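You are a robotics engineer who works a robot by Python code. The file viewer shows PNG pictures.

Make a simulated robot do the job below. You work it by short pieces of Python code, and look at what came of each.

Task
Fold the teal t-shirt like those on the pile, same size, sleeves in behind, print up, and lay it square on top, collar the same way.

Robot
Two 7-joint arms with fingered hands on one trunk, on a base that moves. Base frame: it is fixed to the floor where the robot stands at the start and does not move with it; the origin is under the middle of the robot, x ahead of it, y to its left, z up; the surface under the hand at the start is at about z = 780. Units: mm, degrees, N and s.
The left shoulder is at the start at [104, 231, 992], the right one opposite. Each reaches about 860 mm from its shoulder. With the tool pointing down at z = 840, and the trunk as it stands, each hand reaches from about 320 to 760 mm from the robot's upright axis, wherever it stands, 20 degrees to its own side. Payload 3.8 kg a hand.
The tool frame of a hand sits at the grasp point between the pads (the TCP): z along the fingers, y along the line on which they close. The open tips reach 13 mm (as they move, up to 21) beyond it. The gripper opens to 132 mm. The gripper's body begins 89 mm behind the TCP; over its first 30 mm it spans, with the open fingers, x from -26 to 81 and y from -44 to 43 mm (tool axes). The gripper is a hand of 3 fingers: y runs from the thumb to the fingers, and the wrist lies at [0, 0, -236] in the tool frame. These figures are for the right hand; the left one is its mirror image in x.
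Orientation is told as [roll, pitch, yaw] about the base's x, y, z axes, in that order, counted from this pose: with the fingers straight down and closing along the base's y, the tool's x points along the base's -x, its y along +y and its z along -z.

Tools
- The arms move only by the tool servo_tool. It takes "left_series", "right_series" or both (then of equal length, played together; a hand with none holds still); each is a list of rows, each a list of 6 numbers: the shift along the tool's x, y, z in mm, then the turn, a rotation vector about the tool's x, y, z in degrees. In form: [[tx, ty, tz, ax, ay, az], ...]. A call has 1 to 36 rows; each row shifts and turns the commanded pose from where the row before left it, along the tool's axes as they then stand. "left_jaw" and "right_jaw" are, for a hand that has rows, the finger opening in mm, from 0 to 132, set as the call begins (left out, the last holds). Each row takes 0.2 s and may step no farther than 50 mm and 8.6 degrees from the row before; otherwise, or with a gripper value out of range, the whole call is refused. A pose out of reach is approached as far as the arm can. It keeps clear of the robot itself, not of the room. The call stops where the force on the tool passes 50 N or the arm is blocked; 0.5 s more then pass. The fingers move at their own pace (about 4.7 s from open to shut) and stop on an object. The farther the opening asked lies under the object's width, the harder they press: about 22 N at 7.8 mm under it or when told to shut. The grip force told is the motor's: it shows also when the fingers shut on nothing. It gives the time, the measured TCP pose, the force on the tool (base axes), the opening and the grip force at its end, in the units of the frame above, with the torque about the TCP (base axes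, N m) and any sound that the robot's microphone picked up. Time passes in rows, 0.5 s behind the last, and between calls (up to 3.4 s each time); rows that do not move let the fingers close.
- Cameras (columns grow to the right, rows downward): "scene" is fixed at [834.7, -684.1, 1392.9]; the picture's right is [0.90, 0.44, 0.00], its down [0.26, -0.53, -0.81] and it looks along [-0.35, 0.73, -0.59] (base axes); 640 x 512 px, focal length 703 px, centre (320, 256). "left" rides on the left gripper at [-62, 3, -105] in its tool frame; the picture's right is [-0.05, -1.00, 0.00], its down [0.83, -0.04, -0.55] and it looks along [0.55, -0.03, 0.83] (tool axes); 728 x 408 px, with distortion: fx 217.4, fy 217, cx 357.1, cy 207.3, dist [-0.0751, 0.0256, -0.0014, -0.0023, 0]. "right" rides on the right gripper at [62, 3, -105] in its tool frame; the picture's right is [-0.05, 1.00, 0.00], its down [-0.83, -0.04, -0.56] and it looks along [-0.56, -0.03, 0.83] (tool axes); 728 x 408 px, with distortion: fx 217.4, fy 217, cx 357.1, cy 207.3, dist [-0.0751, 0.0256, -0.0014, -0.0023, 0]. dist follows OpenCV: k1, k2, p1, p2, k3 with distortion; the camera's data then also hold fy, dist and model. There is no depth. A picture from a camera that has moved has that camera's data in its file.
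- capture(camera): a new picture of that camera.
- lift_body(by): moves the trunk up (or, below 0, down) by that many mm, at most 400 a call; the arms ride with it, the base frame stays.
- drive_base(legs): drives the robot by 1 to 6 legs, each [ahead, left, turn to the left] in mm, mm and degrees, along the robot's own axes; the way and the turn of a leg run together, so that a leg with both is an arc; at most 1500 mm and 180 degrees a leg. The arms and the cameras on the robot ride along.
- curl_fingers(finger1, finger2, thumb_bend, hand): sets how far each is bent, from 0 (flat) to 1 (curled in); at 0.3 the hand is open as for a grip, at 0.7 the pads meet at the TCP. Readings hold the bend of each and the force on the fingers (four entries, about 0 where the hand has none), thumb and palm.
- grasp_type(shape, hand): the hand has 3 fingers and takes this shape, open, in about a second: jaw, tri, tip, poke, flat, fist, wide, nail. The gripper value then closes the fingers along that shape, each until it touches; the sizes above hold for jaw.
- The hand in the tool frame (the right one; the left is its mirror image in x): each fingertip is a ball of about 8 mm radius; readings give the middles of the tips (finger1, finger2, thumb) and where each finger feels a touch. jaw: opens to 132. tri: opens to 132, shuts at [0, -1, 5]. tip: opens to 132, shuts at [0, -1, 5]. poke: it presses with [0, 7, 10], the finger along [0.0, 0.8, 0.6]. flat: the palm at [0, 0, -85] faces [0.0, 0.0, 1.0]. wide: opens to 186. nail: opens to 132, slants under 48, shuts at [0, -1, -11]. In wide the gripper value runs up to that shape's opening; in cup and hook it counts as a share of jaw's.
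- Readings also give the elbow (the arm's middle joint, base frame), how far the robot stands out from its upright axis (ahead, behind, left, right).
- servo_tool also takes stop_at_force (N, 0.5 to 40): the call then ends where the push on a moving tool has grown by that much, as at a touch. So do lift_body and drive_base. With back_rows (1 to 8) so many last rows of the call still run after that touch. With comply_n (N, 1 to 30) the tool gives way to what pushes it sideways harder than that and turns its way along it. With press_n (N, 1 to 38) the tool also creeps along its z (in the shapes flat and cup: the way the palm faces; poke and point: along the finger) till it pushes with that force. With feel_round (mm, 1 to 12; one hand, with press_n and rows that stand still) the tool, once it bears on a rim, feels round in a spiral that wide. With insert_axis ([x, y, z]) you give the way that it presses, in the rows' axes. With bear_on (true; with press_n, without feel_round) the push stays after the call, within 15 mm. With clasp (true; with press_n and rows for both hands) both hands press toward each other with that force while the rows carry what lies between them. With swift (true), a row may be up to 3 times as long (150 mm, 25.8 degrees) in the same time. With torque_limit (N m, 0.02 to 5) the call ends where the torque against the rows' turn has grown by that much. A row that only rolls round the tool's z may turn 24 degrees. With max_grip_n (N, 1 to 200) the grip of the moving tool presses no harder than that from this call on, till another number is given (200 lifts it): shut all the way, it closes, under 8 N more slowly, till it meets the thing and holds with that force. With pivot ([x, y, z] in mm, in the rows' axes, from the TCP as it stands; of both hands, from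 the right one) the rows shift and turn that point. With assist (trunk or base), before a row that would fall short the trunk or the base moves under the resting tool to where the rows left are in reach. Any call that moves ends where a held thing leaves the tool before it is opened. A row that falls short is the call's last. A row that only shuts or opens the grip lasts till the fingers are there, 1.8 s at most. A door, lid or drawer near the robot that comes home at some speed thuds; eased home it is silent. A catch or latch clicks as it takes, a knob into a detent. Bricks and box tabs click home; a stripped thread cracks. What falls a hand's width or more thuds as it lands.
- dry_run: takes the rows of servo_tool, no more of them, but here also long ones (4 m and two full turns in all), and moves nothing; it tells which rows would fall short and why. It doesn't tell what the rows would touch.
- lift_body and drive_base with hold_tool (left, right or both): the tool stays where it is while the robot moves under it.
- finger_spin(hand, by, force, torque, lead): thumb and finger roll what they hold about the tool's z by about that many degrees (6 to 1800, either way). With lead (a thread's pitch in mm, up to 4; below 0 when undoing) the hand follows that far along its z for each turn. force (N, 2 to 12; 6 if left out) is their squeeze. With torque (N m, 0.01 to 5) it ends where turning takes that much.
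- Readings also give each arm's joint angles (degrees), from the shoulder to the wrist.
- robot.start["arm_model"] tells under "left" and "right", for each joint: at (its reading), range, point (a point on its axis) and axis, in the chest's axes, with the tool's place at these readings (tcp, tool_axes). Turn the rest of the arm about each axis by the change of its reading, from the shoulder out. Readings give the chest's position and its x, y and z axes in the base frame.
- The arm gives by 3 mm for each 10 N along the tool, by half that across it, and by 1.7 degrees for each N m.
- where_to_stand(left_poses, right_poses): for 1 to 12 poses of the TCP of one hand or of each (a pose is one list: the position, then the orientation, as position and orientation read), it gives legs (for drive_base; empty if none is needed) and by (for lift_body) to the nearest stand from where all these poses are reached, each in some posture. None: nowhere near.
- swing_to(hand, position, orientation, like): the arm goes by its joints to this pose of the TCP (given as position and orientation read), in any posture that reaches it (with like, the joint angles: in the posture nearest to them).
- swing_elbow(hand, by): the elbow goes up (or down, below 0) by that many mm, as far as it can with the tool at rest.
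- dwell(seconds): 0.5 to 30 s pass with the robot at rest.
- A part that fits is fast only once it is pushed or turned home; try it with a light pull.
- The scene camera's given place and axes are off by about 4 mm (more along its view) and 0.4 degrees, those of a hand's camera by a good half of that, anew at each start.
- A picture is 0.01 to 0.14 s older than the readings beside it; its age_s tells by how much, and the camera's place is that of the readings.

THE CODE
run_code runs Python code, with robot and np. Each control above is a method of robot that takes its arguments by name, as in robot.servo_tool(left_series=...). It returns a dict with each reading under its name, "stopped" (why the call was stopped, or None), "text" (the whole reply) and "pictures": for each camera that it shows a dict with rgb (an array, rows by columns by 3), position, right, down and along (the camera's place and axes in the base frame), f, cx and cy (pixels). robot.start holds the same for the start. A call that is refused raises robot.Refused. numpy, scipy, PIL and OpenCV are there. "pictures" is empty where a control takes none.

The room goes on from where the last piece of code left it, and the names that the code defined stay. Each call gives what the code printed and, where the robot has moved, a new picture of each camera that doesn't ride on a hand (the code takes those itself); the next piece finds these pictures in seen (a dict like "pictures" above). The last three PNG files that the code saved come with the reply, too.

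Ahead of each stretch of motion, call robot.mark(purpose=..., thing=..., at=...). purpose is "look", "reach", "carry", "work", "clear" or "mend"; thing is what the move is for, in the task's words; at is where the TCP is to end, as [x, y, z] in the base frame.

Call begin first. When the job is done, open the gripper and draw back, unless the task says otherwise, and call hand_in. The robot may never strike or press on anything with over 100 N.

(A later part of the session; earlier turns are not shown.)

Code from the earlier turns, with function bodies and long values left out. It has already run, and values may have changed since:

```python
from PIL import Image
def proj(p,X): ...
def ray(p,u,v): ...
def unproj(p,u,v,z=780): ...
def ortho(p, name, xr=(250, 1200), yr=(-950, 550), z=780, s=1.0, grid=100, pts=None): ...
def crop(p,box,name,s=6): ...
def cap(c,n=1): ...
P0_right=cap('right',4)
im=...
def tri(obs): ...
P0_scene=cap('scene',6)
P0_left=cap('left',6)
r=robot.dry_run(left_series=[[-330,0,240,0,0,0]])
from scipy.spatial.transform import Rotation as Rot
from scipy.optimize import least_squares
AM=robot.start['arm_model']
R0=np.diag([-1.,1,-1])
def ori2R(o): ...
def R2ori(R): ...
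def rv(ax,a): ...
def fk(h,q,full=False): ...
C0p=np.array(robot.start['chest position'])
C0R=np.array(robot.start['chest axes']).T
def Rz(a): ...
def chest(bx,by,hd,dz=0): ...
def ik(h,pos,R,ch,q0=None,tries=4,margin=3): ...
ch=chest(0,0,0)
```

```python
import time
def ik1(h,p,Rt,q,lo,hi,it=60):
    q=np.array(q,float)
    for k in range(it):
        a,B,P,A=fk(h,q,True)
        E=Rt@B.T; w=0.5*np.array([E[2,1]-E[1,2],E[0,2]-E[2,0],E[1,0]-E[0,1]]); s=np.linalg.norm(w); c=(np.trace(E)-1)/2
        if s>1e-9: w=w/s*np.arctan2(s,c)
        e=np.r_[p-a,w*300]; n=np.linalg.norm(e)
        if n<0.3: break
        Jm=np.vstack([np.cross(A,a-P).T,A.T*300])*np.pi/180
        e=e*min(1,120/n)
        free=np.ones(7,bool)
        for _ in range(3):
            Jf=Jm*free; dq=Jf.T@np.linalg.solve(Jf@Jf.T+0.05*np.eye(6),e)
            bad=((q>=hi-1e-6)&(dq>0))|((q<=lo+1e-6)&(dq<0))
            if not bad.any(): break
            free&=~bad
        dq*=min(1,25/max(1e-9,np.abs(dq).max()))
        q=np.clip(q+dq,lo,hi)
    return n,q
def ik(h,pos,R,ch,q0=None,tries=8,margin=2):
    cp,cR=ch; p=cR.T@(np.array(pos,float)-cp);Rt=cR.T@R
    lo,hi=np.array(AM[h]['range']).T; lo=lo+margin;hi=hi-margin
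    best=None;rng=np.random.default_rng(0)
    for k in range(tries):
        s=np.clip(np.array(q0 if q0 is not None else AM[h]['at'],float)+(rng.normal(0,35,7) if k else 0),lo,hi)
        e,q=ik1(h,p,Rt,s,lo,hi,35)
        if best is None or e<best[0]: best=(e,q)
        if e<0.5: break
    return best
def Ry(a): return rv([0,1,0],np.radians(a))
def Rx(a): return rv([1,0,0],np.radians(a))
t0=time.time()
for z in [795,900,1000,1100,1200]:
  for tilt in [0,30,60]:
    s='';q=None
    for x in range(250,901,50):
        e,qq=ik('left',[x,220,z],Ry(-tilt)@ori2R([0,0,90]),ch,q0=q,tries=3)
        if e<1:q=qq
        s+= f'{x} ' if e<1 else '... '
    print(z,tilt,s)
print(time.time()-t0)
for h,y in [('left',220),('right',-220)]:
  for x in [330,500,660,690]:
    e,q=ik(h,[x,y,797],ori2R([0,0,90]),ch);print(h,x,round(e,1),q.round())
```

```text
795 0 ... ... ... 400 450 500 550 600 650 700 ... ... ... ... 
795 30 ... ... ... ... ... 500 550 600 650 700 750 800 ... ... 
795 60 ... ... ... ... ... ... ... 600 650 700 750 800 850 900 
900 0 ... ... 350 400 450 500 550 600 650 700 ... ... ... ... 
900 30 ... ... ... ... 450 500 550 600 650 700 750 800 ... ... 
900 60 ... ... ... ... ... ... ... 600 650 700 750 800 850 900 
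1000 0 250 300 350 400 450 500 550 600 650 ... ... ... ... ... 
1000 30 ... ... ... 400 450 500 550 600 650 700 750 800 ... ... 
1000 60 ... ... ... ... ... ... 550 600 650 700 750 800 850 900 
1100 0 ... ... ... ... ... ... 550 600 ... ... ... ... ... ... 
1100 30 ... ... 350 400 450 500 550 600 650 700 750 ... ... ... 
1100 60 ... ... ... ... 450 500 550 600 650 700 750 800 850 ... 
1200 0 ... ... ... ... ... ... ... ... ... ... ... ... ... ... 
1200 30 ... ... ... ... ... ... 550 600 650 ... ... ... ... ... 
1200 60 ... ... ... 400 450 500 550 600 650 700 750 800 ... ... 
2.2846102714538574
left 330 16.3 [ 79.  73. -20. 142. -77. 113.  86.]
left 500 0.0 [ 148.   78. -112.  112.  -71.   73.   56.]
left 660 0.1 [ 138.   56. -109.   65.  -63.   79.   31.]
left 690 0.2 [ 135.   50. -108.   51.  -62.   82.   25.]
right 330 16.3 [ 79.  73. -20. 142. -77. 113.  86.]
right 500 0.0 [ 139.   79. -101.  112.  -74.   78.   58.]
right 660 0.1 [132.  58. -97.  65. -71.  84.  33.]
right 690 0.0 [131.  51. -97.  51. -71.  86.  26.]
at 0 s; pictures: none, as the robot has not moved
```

```python
S=dict(robot.start)
def upd(r,show=True):
    global S
    S.update({k:v for k,v in r.items() if k not in('pictures',)})
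    if show:
        print('t',S['time'],'stopped',r.get('stopped'),'base',S['robot x, y, heading'],'chest',S['chest position'])
        for h in ['left','right']:
            print(' ',h,S[h+'_position'],S[h+'_orientation'],'F',S[h+'_ft_force'],'w',S[h+'_grip_width'],'g',S[h+'_finger_force'],'q',S[h+'_joint angles'])
        for k in r:
            if 'sound' in k or 'short' in k: print(k,r[k])
    return r
robot.mark(purpose='reach',thing='teal t-shirt',at=[858,68,800])
r=upd(robot.drive_base(legs=[[185,-150,0]]))
print(r['text'])
P1_right=cap('right',5);P1_left=cap('left',5)
def big(p,name,s=2,g=0.75):
    im=Image.fromarray(np.clip((p['rgb']/255.)**g*255,0,255).astype(np.uint8)); im.resize((im.width*s,im.height*s),Image.BICUBIC).save(name)
big(P1_right,'r.png');big(P1_left,'l.png')
ortho(P1_right,'o.png',xr=(700,1050),yr=(-750,-330),z=834,s=3,grid=50);
```

```text
t 2.2 stopped None base [189.0, -149.3, -0.3] chest [249.7, -149.3, 976.4]
  left [723.3, -77.2, 1029.6] [-0.4, 0.1, -0.4] F [0.0, -0.1, 0.1] w 131.8 g 0.1 q [157.5, 51.0, -89.7, 73.2, -57.5, 104.1, -32.5]
  right [676.4, -515.0, 1044.5] [-0.4, 0.1, -0.5] F [0.0, -0.1, -0.1] w 131.8 g 0.0 q [163.9, 89.0, -97.6, 84.7, -65.2, 115.8, 122.0]
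time: 2.2
left_position: [723.3, -77.2, 1029.6]
left_orientation: [-0.4, 0.1, -0.4]
left_ft_force: [0.0, -0.1, 0.1]
left_moment: [0.02, 0.0, 0.0]
left_grip_width: 131.8
left_finger_force: 0.1
left_shape: jaw
left_bend: [0.3, 0.3, 0.3]
left_finger forces: [0.0, 0.0, 0.0, 0.0, 0.0, 0.1]
left_fingertips: [[-12.5, 73.6, 5.2], [12.0, 73.6, 4.2], [-0.3, -74.4, 4.4]]
left_joint angles: [157.5, 51.0, -89.7, 73.2, -57.5, 104.1, -32.5]
left_elbow: [550.0, 152.1, 1176.9]
right_position: [676.4, -515.0, 1044.5]
right_orientation: [-0.4, 0.1, -0.5]
right_ft_force: [0.0, -0.1, -0.1]
right_moment: [0.02, 0.0, 0.0]
right_grip_width: 131.8
right_finger_force: 0.0
right_shape: jaw
right_bend: [0.3, 0.3, 0.3]
right_finger forces: [0.0, 0.0, 0.1, 0.0, 0.0, 0.0]
right_fingertips: [[12.5, 74.2, 4.8], [-12.2, 73.9, 5.8], [-0.2, -75.0, 4.2]]
right_joint angles: [163.9, 89.0, -97.6, 84.7, -65.2, 115.8, 122.0]
right_elbow: [438.0, -628.2, 1141.1]
trunk travel left (down, up): [-272.0, 209.0]
robot x, y, heading: [189.0, -149.3, -0.3]
stands out: [620.0, 290.0, 370.0, 550.0]
chest position: [249.7, -149.3, 976.4]
chest axes: [[0.828, -0.0014, -0.5608], [0.0019, 1.0, 0.0003], [0.5608, -0.0013, 0.828]]
at 2 s; pictures: scene, r.png, l.png, o.png
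```

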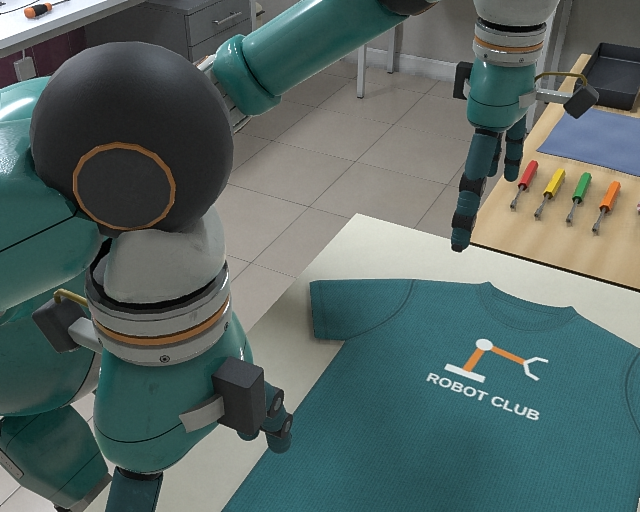

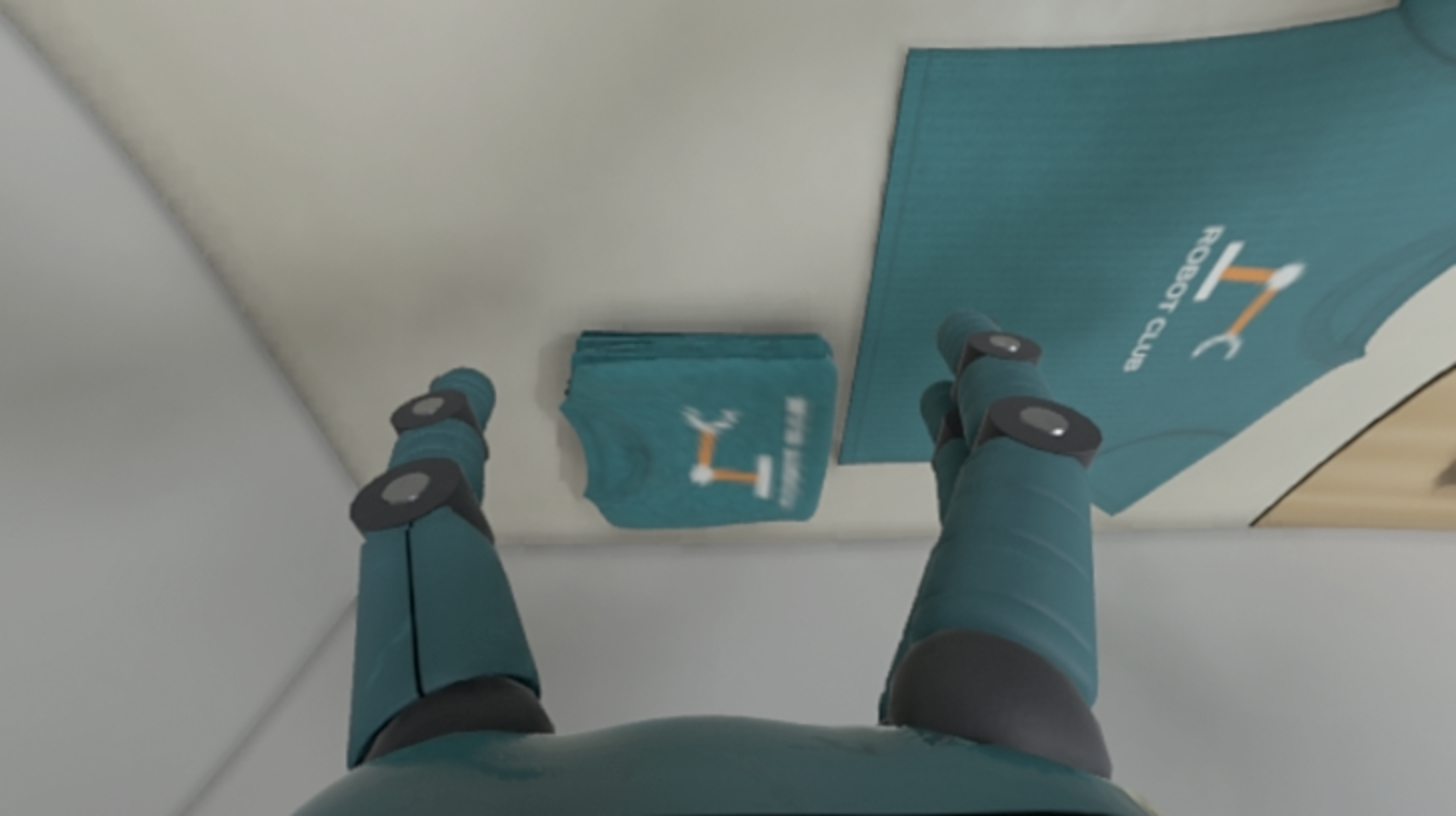

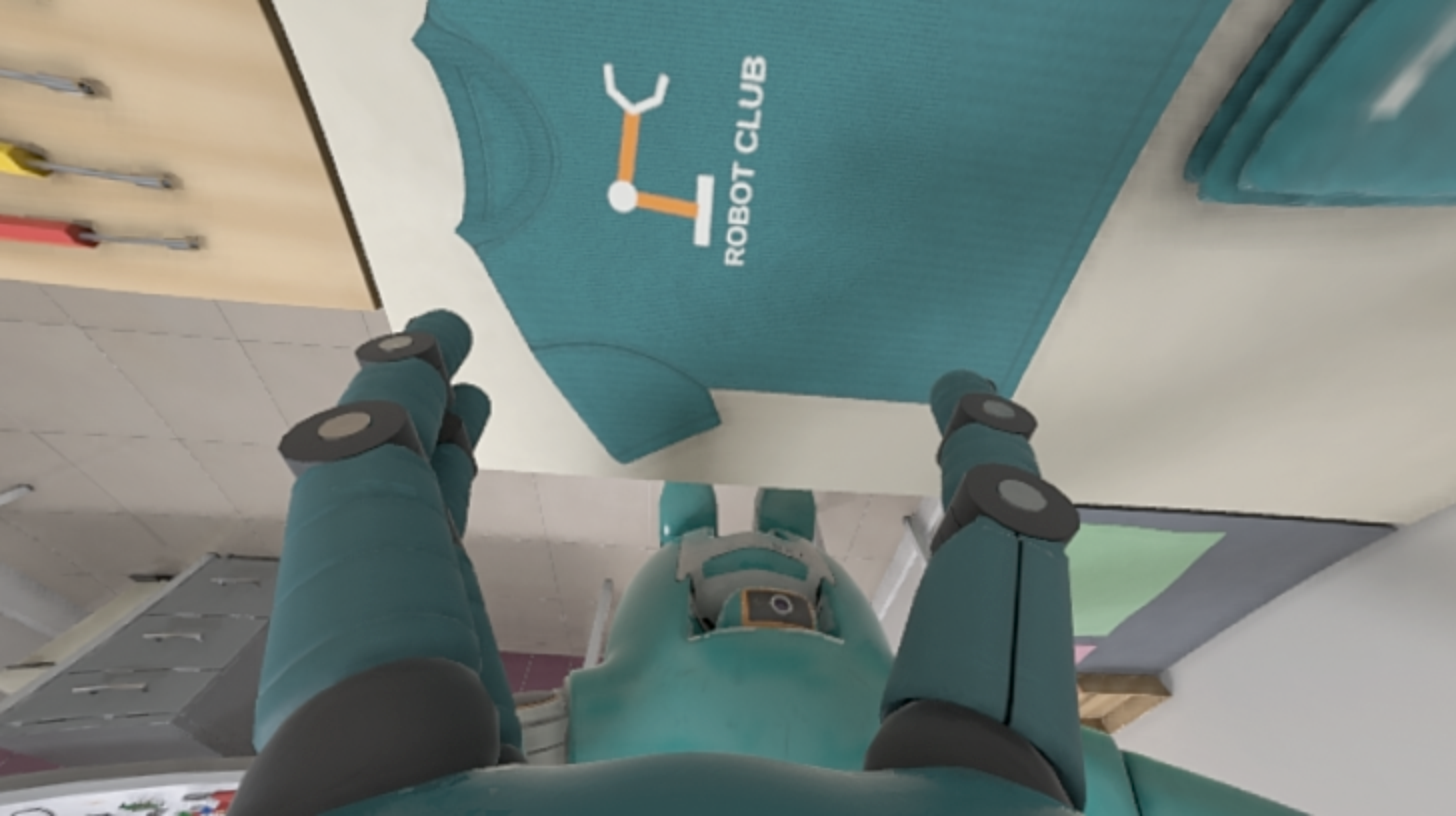

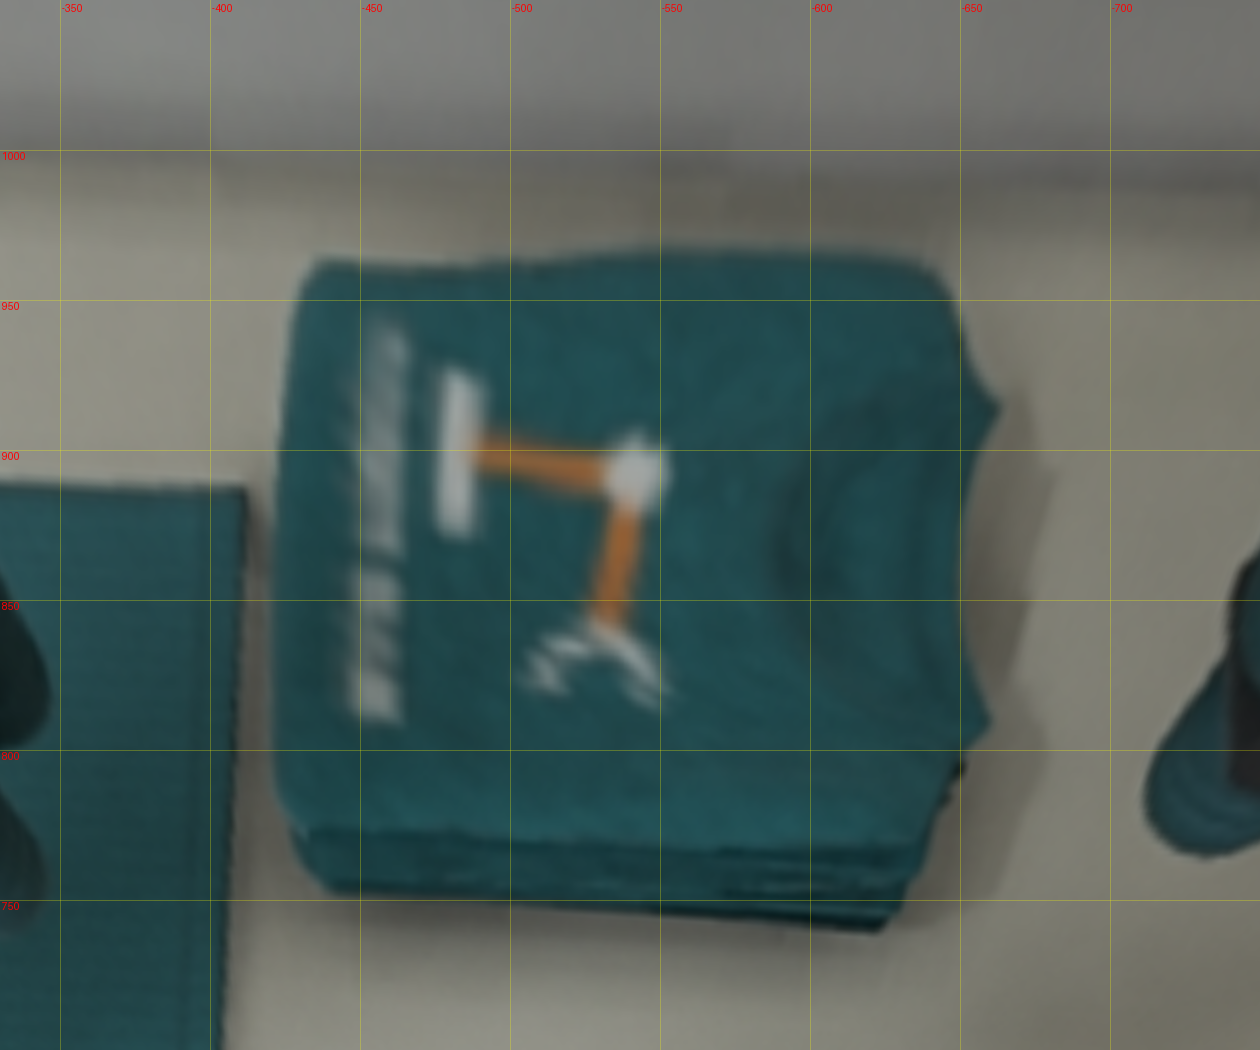

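```python
def U(u,v,s=2): return u/s-.5+.5/s, v/s-.5+.5/s
def blob(p,u,v,r=8):
    im=p['rgb'].astype(float); w=im.min(2)
    y,x=np.mgrid[:im.shape[0],:im.shape[1]]
    m=((x-u)**2+(y-v)**2<r*r); ww=np.clip(w-0.5*(w[m].max()+w[m].min()),0,None)*m
    return (ww*x).sum()/ww.sum(),(ww*y).sum()/ww.sum()
a=blob(P0_right,295,296,6);b=blob(P1_right,351,237,7);print(a,b)
print('pile circle',tri([(P0_right,*a),(P1_right,*b)]))
a=blob(P0_right,319.5,297,9);b=blob(P1_right,382,238,11)
print('pile bar',tri([(P0_right,*a),(P1_right,*b)]))
s_=blob(P0_scene,484,345,11);l_=blob(P1_left,311,98,10);r_=blob(P1_right,645,136,11)
print('shirt circle',tri([(P0_scene,*s_),(P1_left,*l_),(P1_right,*r_)]),tri([(P1_left,*l_),(P1_right,*r_)]),unproj(P0_scene,*s_,784),unproj(P1_left,*l_,784),unproj(P1_right,*r_,784))
print('hem far',tri([(P0_right,*U(713,572)),(P1_right,*U(839,464))]),'hem near',tri([(P0_right,*U(707,319)),(P1_right,*U(908,48)),(P0_left,*U(1288,217))]))
print('pile base near-right',unproj(P1_right,*U(582,331)),unproj(P0_right,*U(492,487)),'near-left',unproj(P1_right,*U(818,334)),unproj(P0_right,*U(672,492)))
ortho(P1_right,'o1.png',xr=(430,1100),yr=(-750,220),z=783,s=1.5,grid=50);
ortho(P1_left,'o2.png',xr=(430,1100),yr=(-750,220),z=783,s=1.5,grid=50);
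crop(P1_left,(560,0,728,130),'c1.png',7)
```

```text
(np.float64(295.0169348010161), np.float64(295.2650296359018)) (np.float64(350.81253466444815), np.float64(236.61638010722868))
pile circle (array([ 890.7, -542.5,  832.8]), [1.8, 1.8])
pile bar (array([ 899.1, -483.3,  831.7]), [1.7, 1.7])
shirt circle (array([740.3, -11.5, 779.3]), [6.7, 2.2, 6.8]) (array([743.5,  -9.8, 773.7]), [3.1, 3.1]) [734.7959729  -11.91736747 784.        ] [741.85796952 -10.36734002 784.        ] [742.51300636 -25.34211015 784.        ]
hem far (array([ 933.4, -394.2,  778.2]), [1.7, 1.7]) hem near (array([ 567.4, -378.8,  781.5]), [0.9, 3.8, 3.4])
pile base near-right [ 761.12456401 -642.73634913  780.        ] [ 758.4794415  -645.32371103  780.        ] near-left [ 776.63196455 -427.88186731  780.        ] [ 775.78058295 -433.48483568  780.        ]
at 2 s; pictures: o1.png, o2.png, c1.png
```

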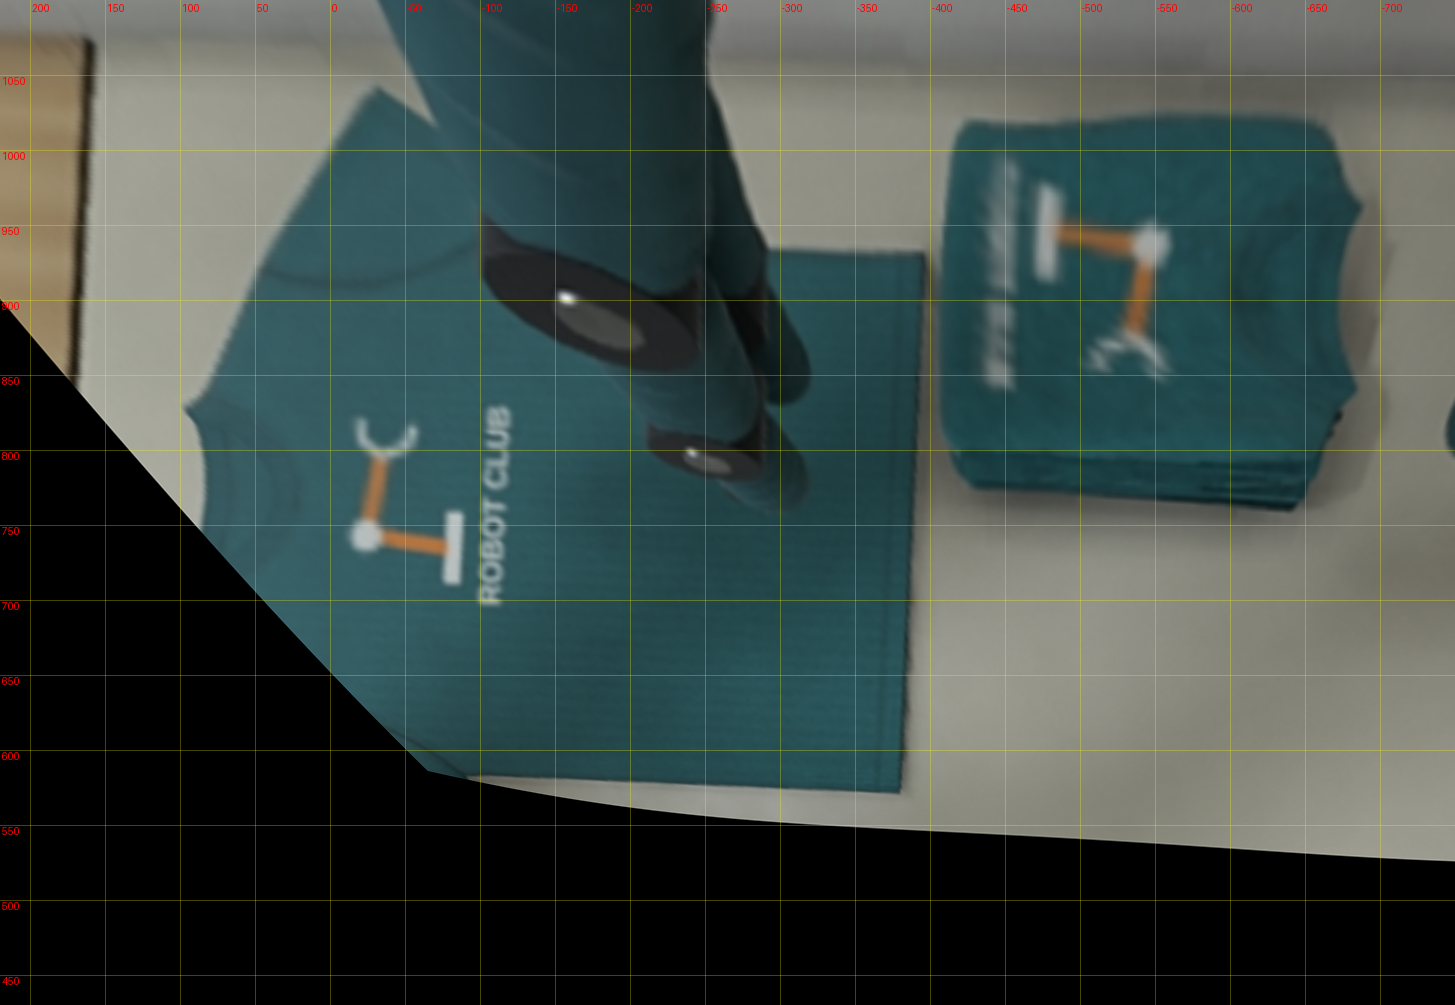

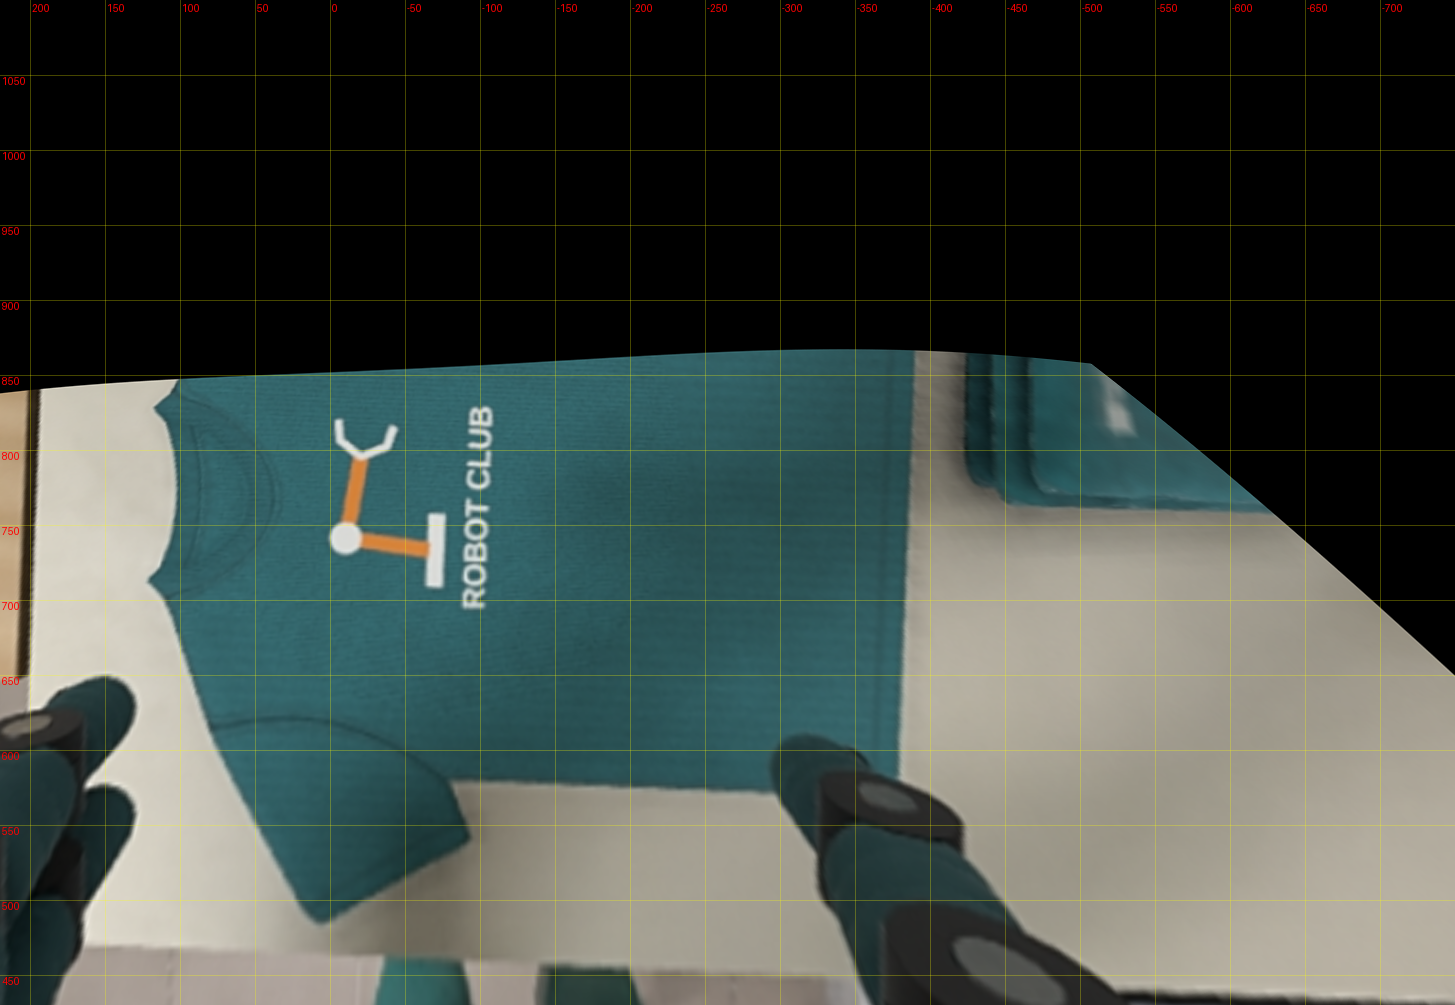

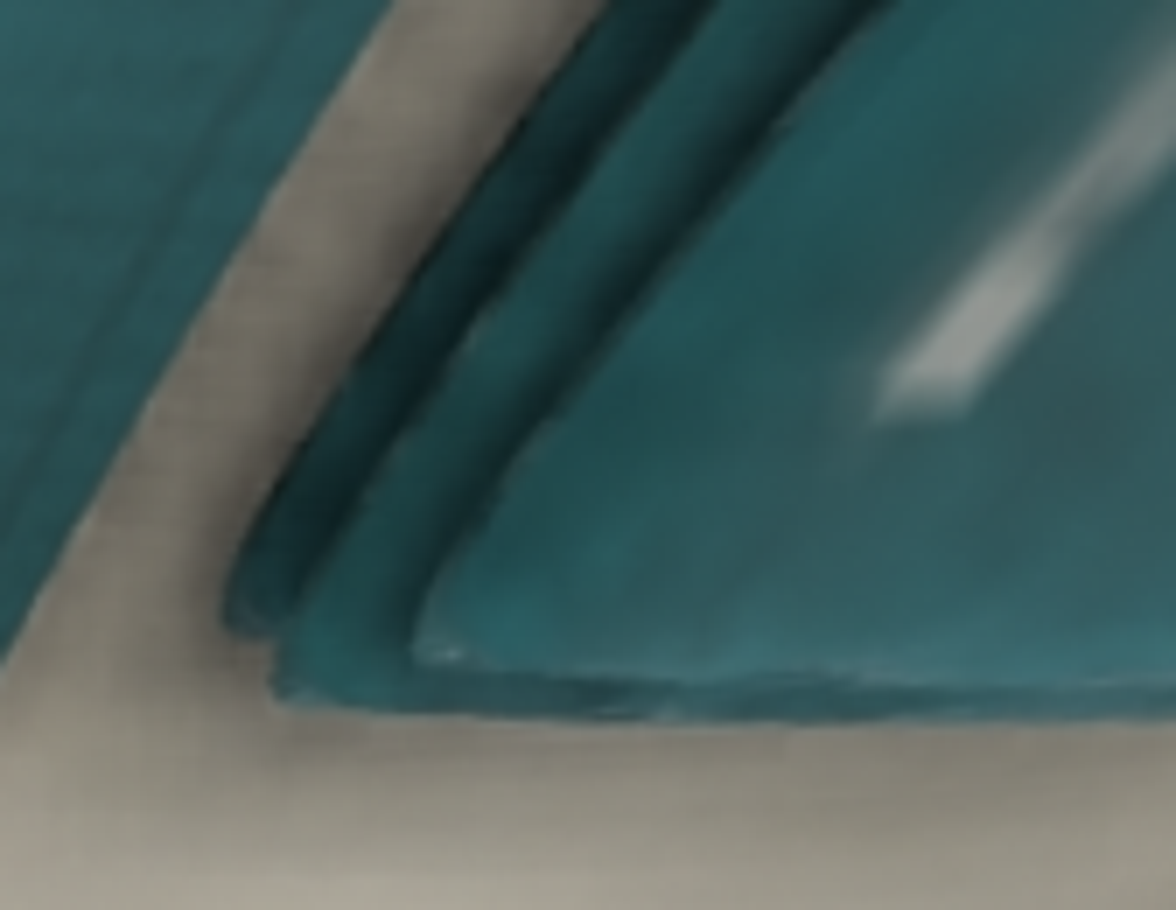

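```python
from scipy.spatial.transform import Slerp
from scipy.interpolate import PchipInterpolator
def cur(h): return np.array(S[h+'_position'],float),ori2R(S[h+'_orientation'])
def curchest(): return np.array(S['chest position'],float),np.array(S['chest axes']).T
def T(yaw,tilt=0,tdir=0):
    # tool down at this yaw, then fingers tilted by tilt toward the horizontal direction tdir
    ax=np.array([np.sin(np.radians(tdir)),-np.cos(np.radians(tdir)),0])
    return rv(ax,np.radians(tilt))@ori2R([0,0,yaw])
def rows_of(poses,start):
    p,R=start;out=[]
    for q,Q in poses:
        out.append([*(R.T@(q-p)),*Rot.from_matrix(R.T@Q).as_rotvec(degrees=True)]);p,R=q,Q
    return [[float(round(v,3)) for v in r] for r in out]
def plan(W,step=40,astep=7.5,ease=True,starts=None,smooth=True,nmin=2):
    # W: {hand:[(pos,R),...]} with equally many waypoints; gives {hand:[poses]}
    hs=list(W); st={h:(starts[h] if starts else cur(h)) for h in hs}
    A={h:[st[h]]+[(np.array(p,float),R) for p,R in W[h]] for h in hs}
    n=len(A[hs[0]]); seg=[]
    for i in range(n-1):
        seg.append(max(1e-3,max(max(np.linalg.norm(A[h][i+1][0]-A[h][i][0])/step,np.degrees(Rot.from_matrix(A[h][i][1].T@A[h][i+1][1]).magnitude())/astep) for h in hs)))
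    t=np.r_[0,np.cumsum(seg)]
    N=max(nmin,int(np.ceil(t[-1]))+(2 if ease else 0))
    while True:
        v=np.ones(N)
        if ease and N>=5: v[0]=v[-1]=.35; v[1]=v[-2]=.75
        tt=np.minimum(np.cumsum(v)/v.sum()*t[-1],t[-1])
        out={}
        for h in hs:
            PP=np.array([a[0] for a in A[h]])
            Pp=PchipInterpolator(t,PP)(tt) if smooth else np.stack([np.interp(tt,t,PP[:,k]) for k in range(3)],1)
            Rr=Slerp(t,Rot.from_matrix([a[1] for a in A[h]]))(tt).as_matrix()
            out[h]=list(zip(Pp,Rr))
        ok=all(np.linalg.norm(r[:3])<49 and np.linalg.norm(r[3:])<8.5 for h in hs for r in rows_of(out[h],st[h]))
        if ok: return out
        N+=1
def series(pl): return {h+'_series':rows_of(pl[h],cur(h)) for h in pl}
def dry(pl):
    r=robot.dry_run(**series(pl)); print('rows',len(next(iter(pl.values()))),r['text']); return r
def go(pl,**kw): return upd(robot.servo_tool(**series(pl),**kw))
pl=plan({'left':[([868,66,880],T(88))],'right':[([854,-368,880],T(88))]})
dry(pl)
dry(plan({'left':[([868,66,880],T(88)),([870,66,795],T(88))],'right':[([854,-368,880],T(88)),([854,-368,795],T(88))]}));
```

```text
rows 14 every row is in reach
left fingertips at the last pose, as now bent (base frame): [[793.0, 80.0, 875.0], [793.0, 56.0, 875.0], [942.0, 63.0, 876.0]]
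right fingertips at the last pose, as now bent (base frame): [[779.0, -377.0, 875.0], [780.0, -353.0, 875.0], [929.0, -370.0, 876.0]]
rows 16 every row is in reach
left fingertips at the last pose, as now bent (base frame): [[796.0, 80.0, 790.0], [795.0, 56.0, 790.0], [944.0, 63.0, 791.0]]
right fingertips at the last pose, as now bent (base frame): [[780.0, -377.0, 790.0], [780.0, -353.0, 790.0], [929.0, -370.0, 791.0]]
at 2 s; pictures: scene
```

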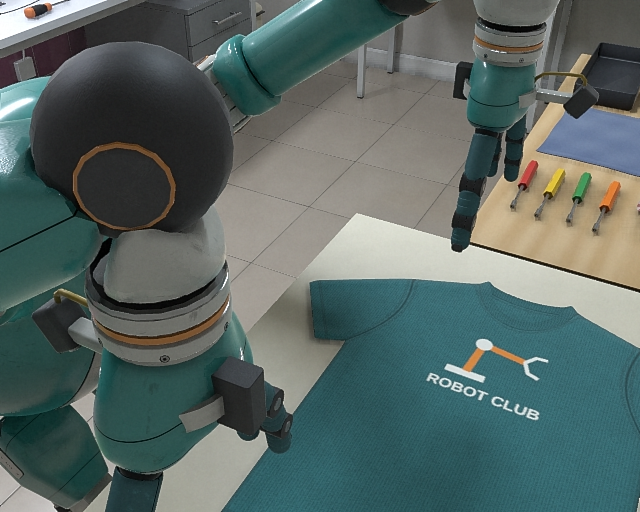

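```python
robot.mark(purpose='reach',thing='teal t-shirt',at=[870,66,800])
pl=plan({'left':[([869,66,855],T(88))],'right':[([854,-368,855],T(88))]})
r=go(pl,left_jaw=60,right_jaw=60)
print(S['left_fingertips'],S['right_fingertips'])
P2_right=cap('right',3);P2_left=cap('left',3)
big(P2_right,'r.png');big(P2_left,'l.png')
def ortho2(pa,pb,name,**kw):
    ortho(pa,'_a.png',**kw);ortho(pb,'_b.png',**kw)
    a=Image.open('_a.png');b=Image.open('_b.png');I=Image.new('RGB',(a.width,a.height*2));I.paste(a,(0,0));I.paste(b,(0,a.height));I.save(name)
    import os;os.remove('_a.png');os.remove('_b.png')
ortho2(P2_left,P2_right,'o.png',xr=(540,1060),yr=(-500,200),z=783,s=1.5,grid=50)
```

```text
t 5.7 stopped None base [189.3, -149.5, -0.3] chest [249.6, -149.3, 976.4]
  left [868.4, 66.1, 854.3] [0.0, 0.2, 88.1] F [-0.3, 0.0, -0.1] w 59.8 g 0.1 q [140.2, 52.3, -105.6, 52.9, -62.4, 87.8, 24.4]
  right [853.9, -368.3, 855.2] [-0.1, 0.0, 88.1] F [0.1, 0.1, 0.0] w 59.5 g 0.1 q [135.5, 56.3, -93.1, 59.6, -71.7, 91.6, 33.2]
[[-12.7, 38.1, 5.0], [12.1, 38.0, 4.5], [-0.2, -39.0, 4.4]] [[11.8, 36.4, 4.9], [-11.9, 36.3, 5.1], [0.0, -37.9, 3.9]]
at 6 s; pictures: scene, r.png, l.png, o.png
```

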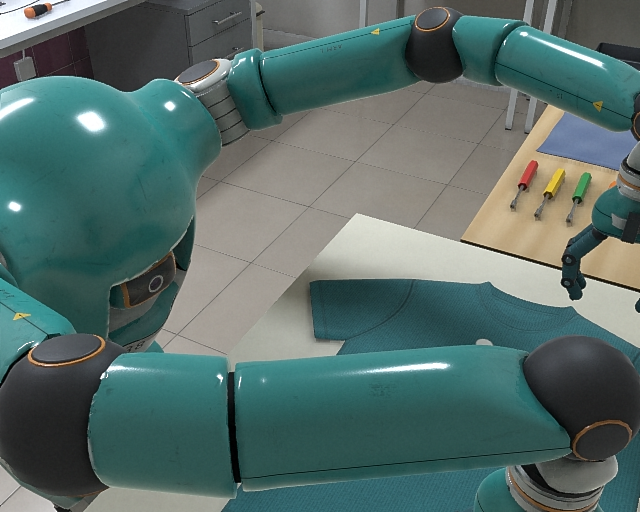

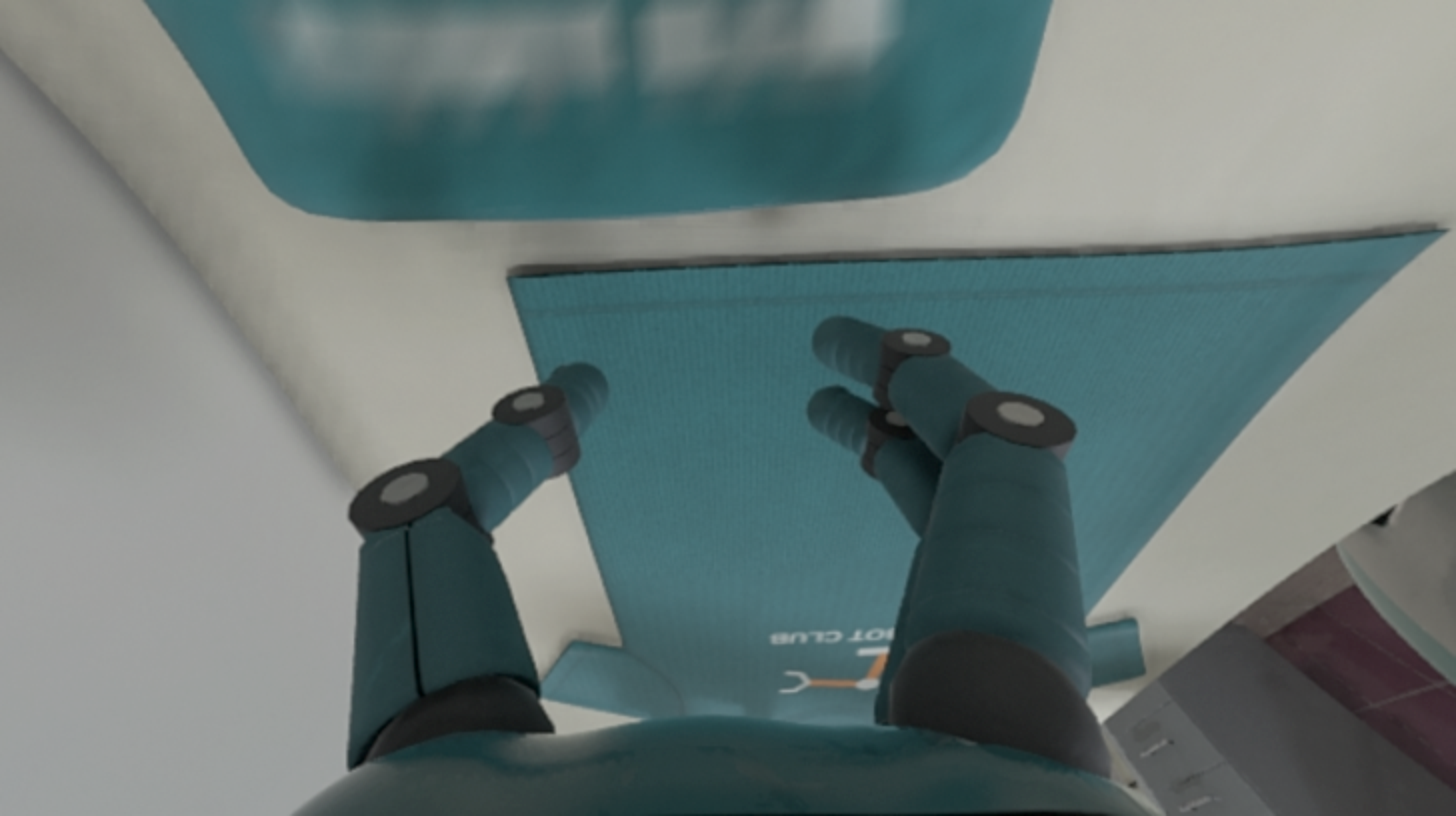

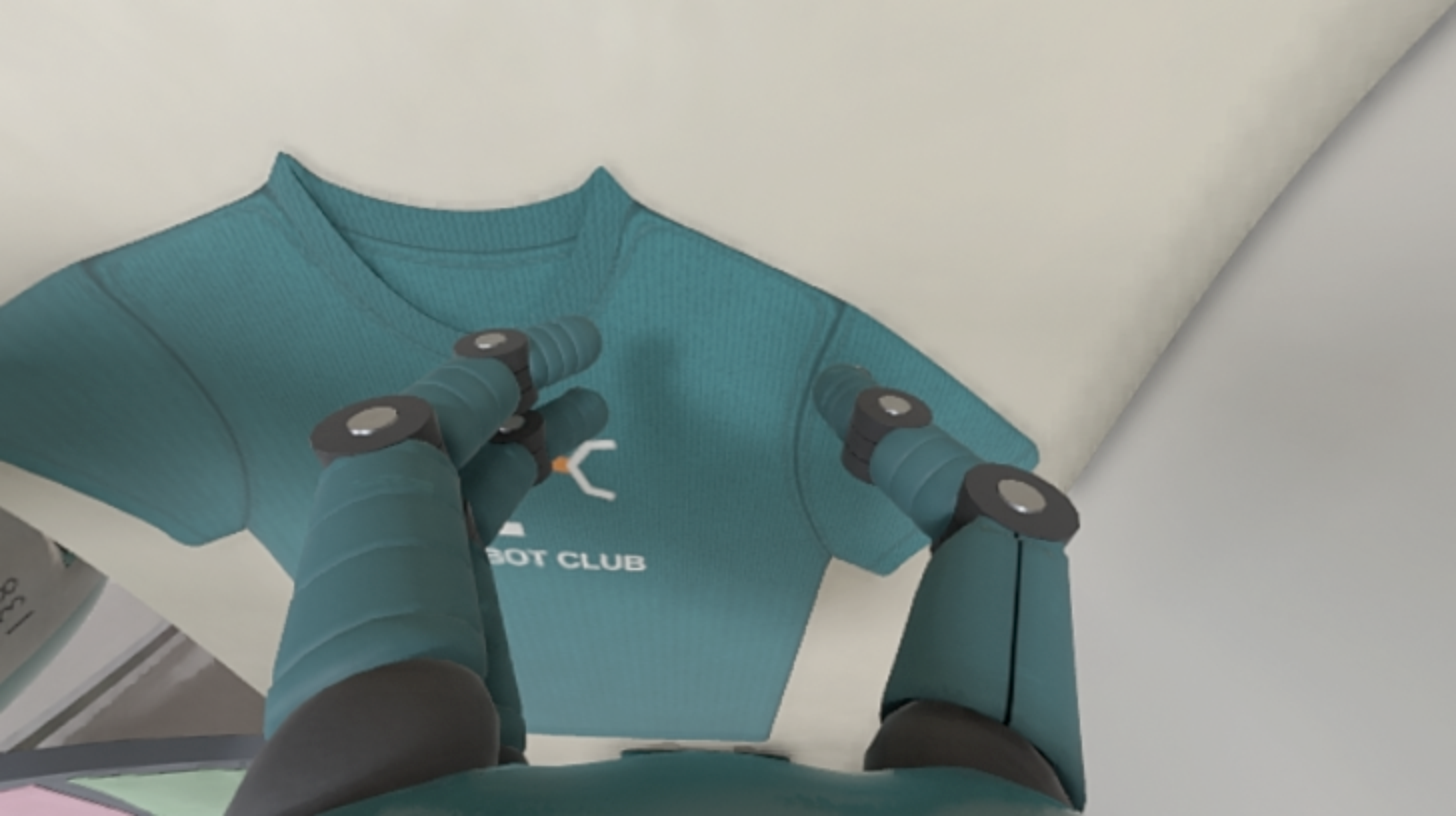

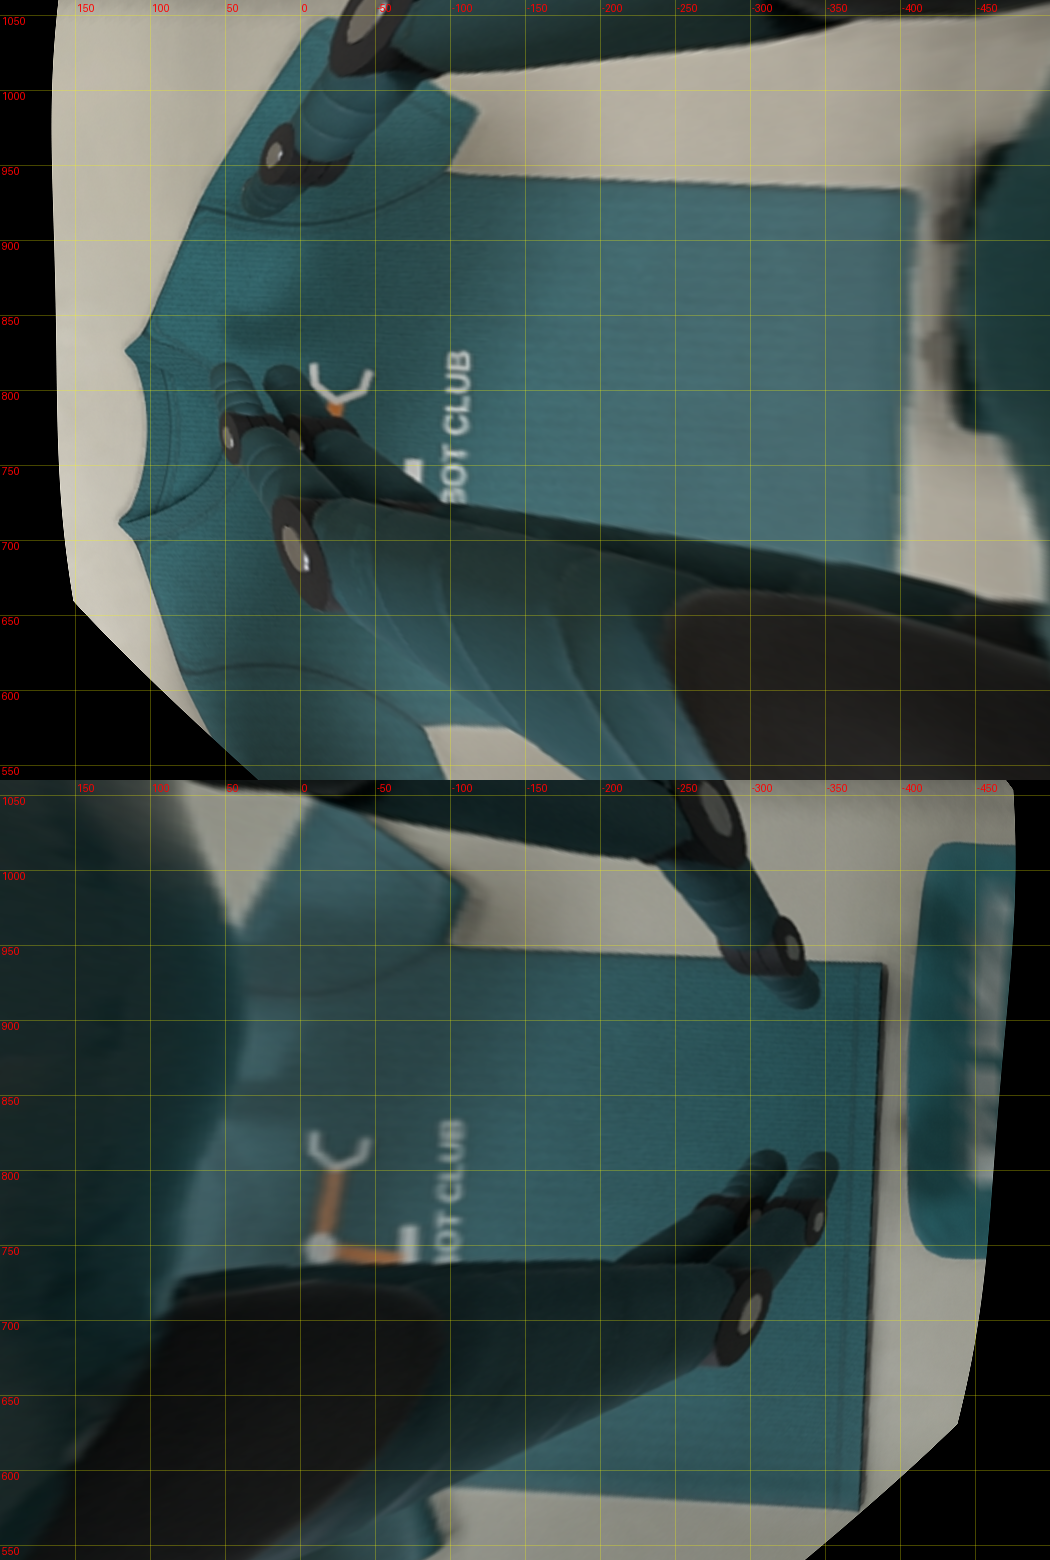

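```python
pl=plan({'left':[([868.5,64,803],T(88))],'right':[([858,-362,803],T(88))]},step=25,ease=False)
r=go(pl)
Z=[[0,0,0,0,0,0]]
r=upd(robot.servo_tool(left_series=Z*6,right_series=Z*6,press_n=8))
print(r['left_finger forces'],r['right_finger forces'],r['left_fingertips'],r['right_fingertips'])
def both(name='lr.png',s=1.5,n=2,g=0.75):
    global PL,PR
    PL=cap('left',n);PR=cap('right',n)
    a=np.vstack([PL['rgb'],PR['rgb']]); im=Image.fromarray(np.clip((a/255.)**g*255,0,255).astype(np.uint8)); im.resize((int(im.width*s),int(im.height*s)),Image.BICUBIC).save(name)
both()
```

```text
t 6.7 stopped None base [189.3, -149.5, -0.3] chest [249.7, -149.4, 976.4]
  left [868.9, 64.3, 803.3] [0.0, 0.2, 88.1] F [-0.3, -0.1, -0.2] w 59.8 g 0.1 q [135.9, 52.6, -105.8, 56.3, -63.9, 82.2, 26.2]
  right [858.1, -361.9, 802.8] [-0.1, 0.0, 88.0] F [0.2, 0.1, 0.1] w 59.5 g 0.0 q [130.7, 55.2, -93.4, 61.1, -73.3, 86.4, 34.5]
t 8.1 stopped None base [189.3, -149.5, -0.3] chest [248.8, -149.1, 976.4]
  left [868.3, 64.4, 795.4] [0.1, 0.2, 88.1] F [0.5, 1.3, 8.7] w 59.8 g 0.1 q [135.0, 52.3, -105.7, 56.3, -64.1, 81.6, 26.2]
  right [857.7, -361.9, 799.8] [0.1, -0.1, 88.1] F [1.4, -1.0, 8.7] w 59.2 g 0.0 q [130.3, 54.9, -93.4, 60.7, -73.3, 86.2, 34.3]
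[0.0, 0.1, 0.0, 0.1, 0.0, 0.0] [0.1, 0.1, 0.1, 0.0, 0.0, 0.0] [[-12.7, 38.1, 5.0], [12.1, 38.0, 4.5], [-0.2, -39.0, 4.4]] [[11.8, 36.4, 4.9], [-11.9, 36.3, 5.1], [0.0, -37.9, 3.9]]
at 8 s; pictures: scene, lr.png
```

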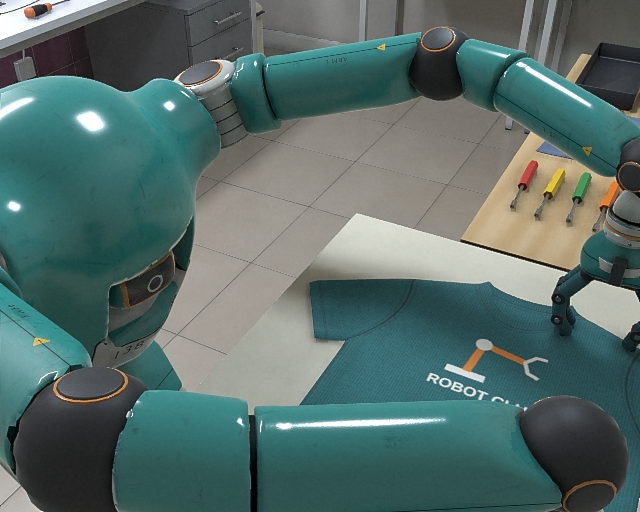

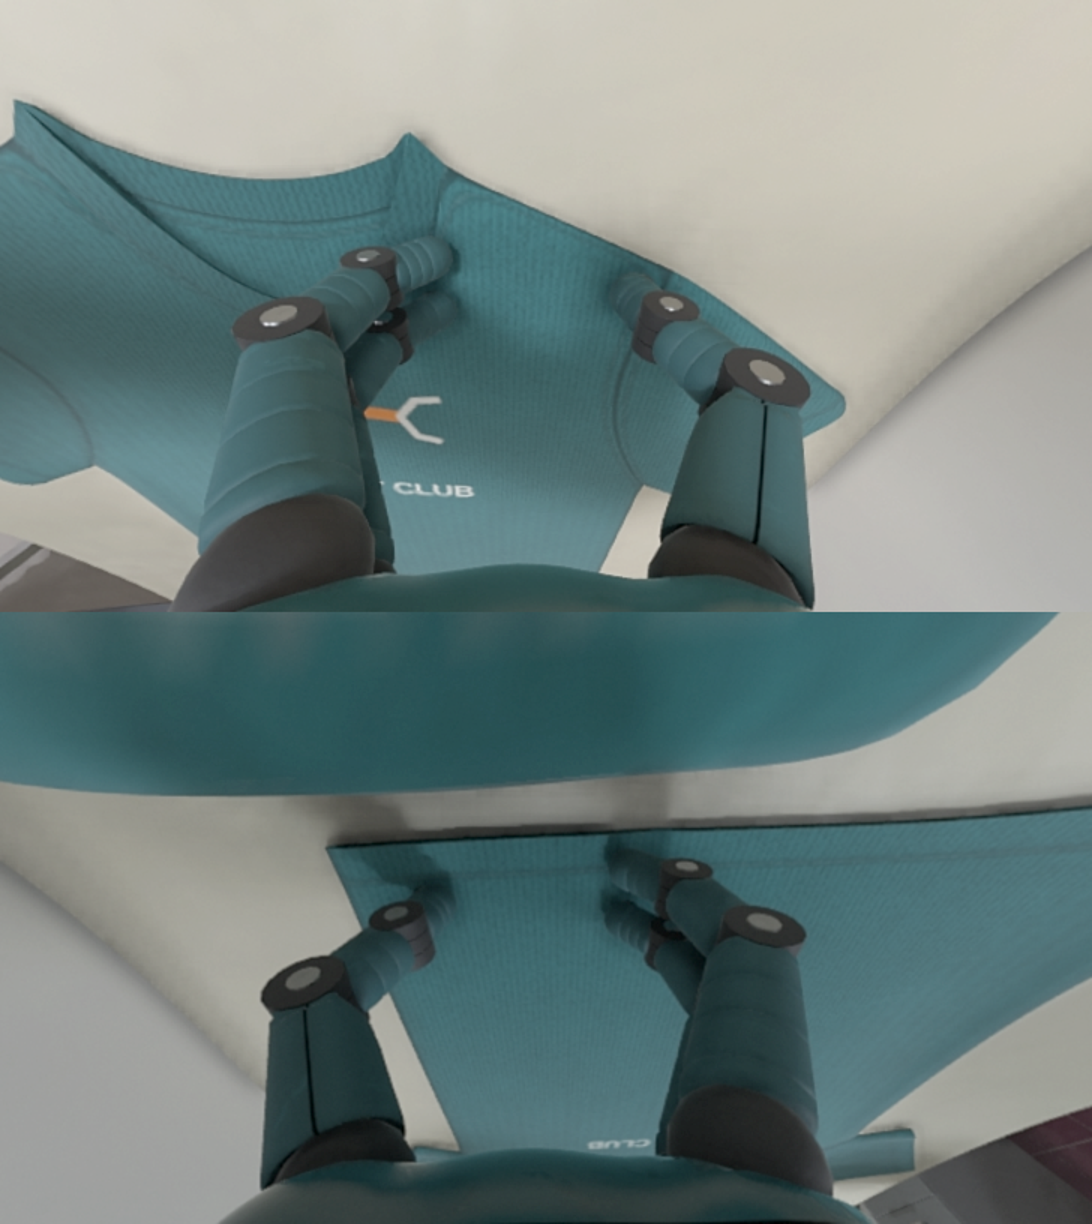

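```python
robot.mark(purpose='work',thing='teal t-shirt',at=[868,64,795])
r=upd(robot.servo_tool(left_series=Z*12,right_series=Z*12,press_n=8,left_jaw=0,right_jaw=0))
print(r['left_finger forces'],r['right_finger forces'],r['left_fingertips'],r['right_fingertips'])
both(s=2)
```

```text
t 14.2 stopped None base [189.3, -149.5, -0.3] chest [248.7, -149.2, 976.3]
  left [868.5, 63.2, 796.1] [-0.3, 0.1, 88.0] F [-0.1, -1.4, 7.9] w 0.3 g 21.6 q [135.2, 52.5, -105.7, 56.8, -64.4, 81.2, 26.5]
  right [858.2, -361.1, 799.3] [-0.4, -0.1, 88.0] F [-0.3, 0.8, 7.3] w 1.6 g 21.7 q [130.3, 55.2, -93.3, 61.3, -73.6, 85.8, 34.7]
[0.0, 0.1, 0.1, 0.0, 0.1, 0.1] [0.0, 0.0, 0.0, 0.1, 0.1, 0.0] [[-12.2, 6.7, 4.7], [12.0, 8.2, 5.2], [0.5, -10.0, 4.0]] [[12.5, 7.2, 4.9], [-12.2, 8.2, 4.9], [0.6, -8.2, 3.7]]
at 14 s; pictures: scene, lr.png
```

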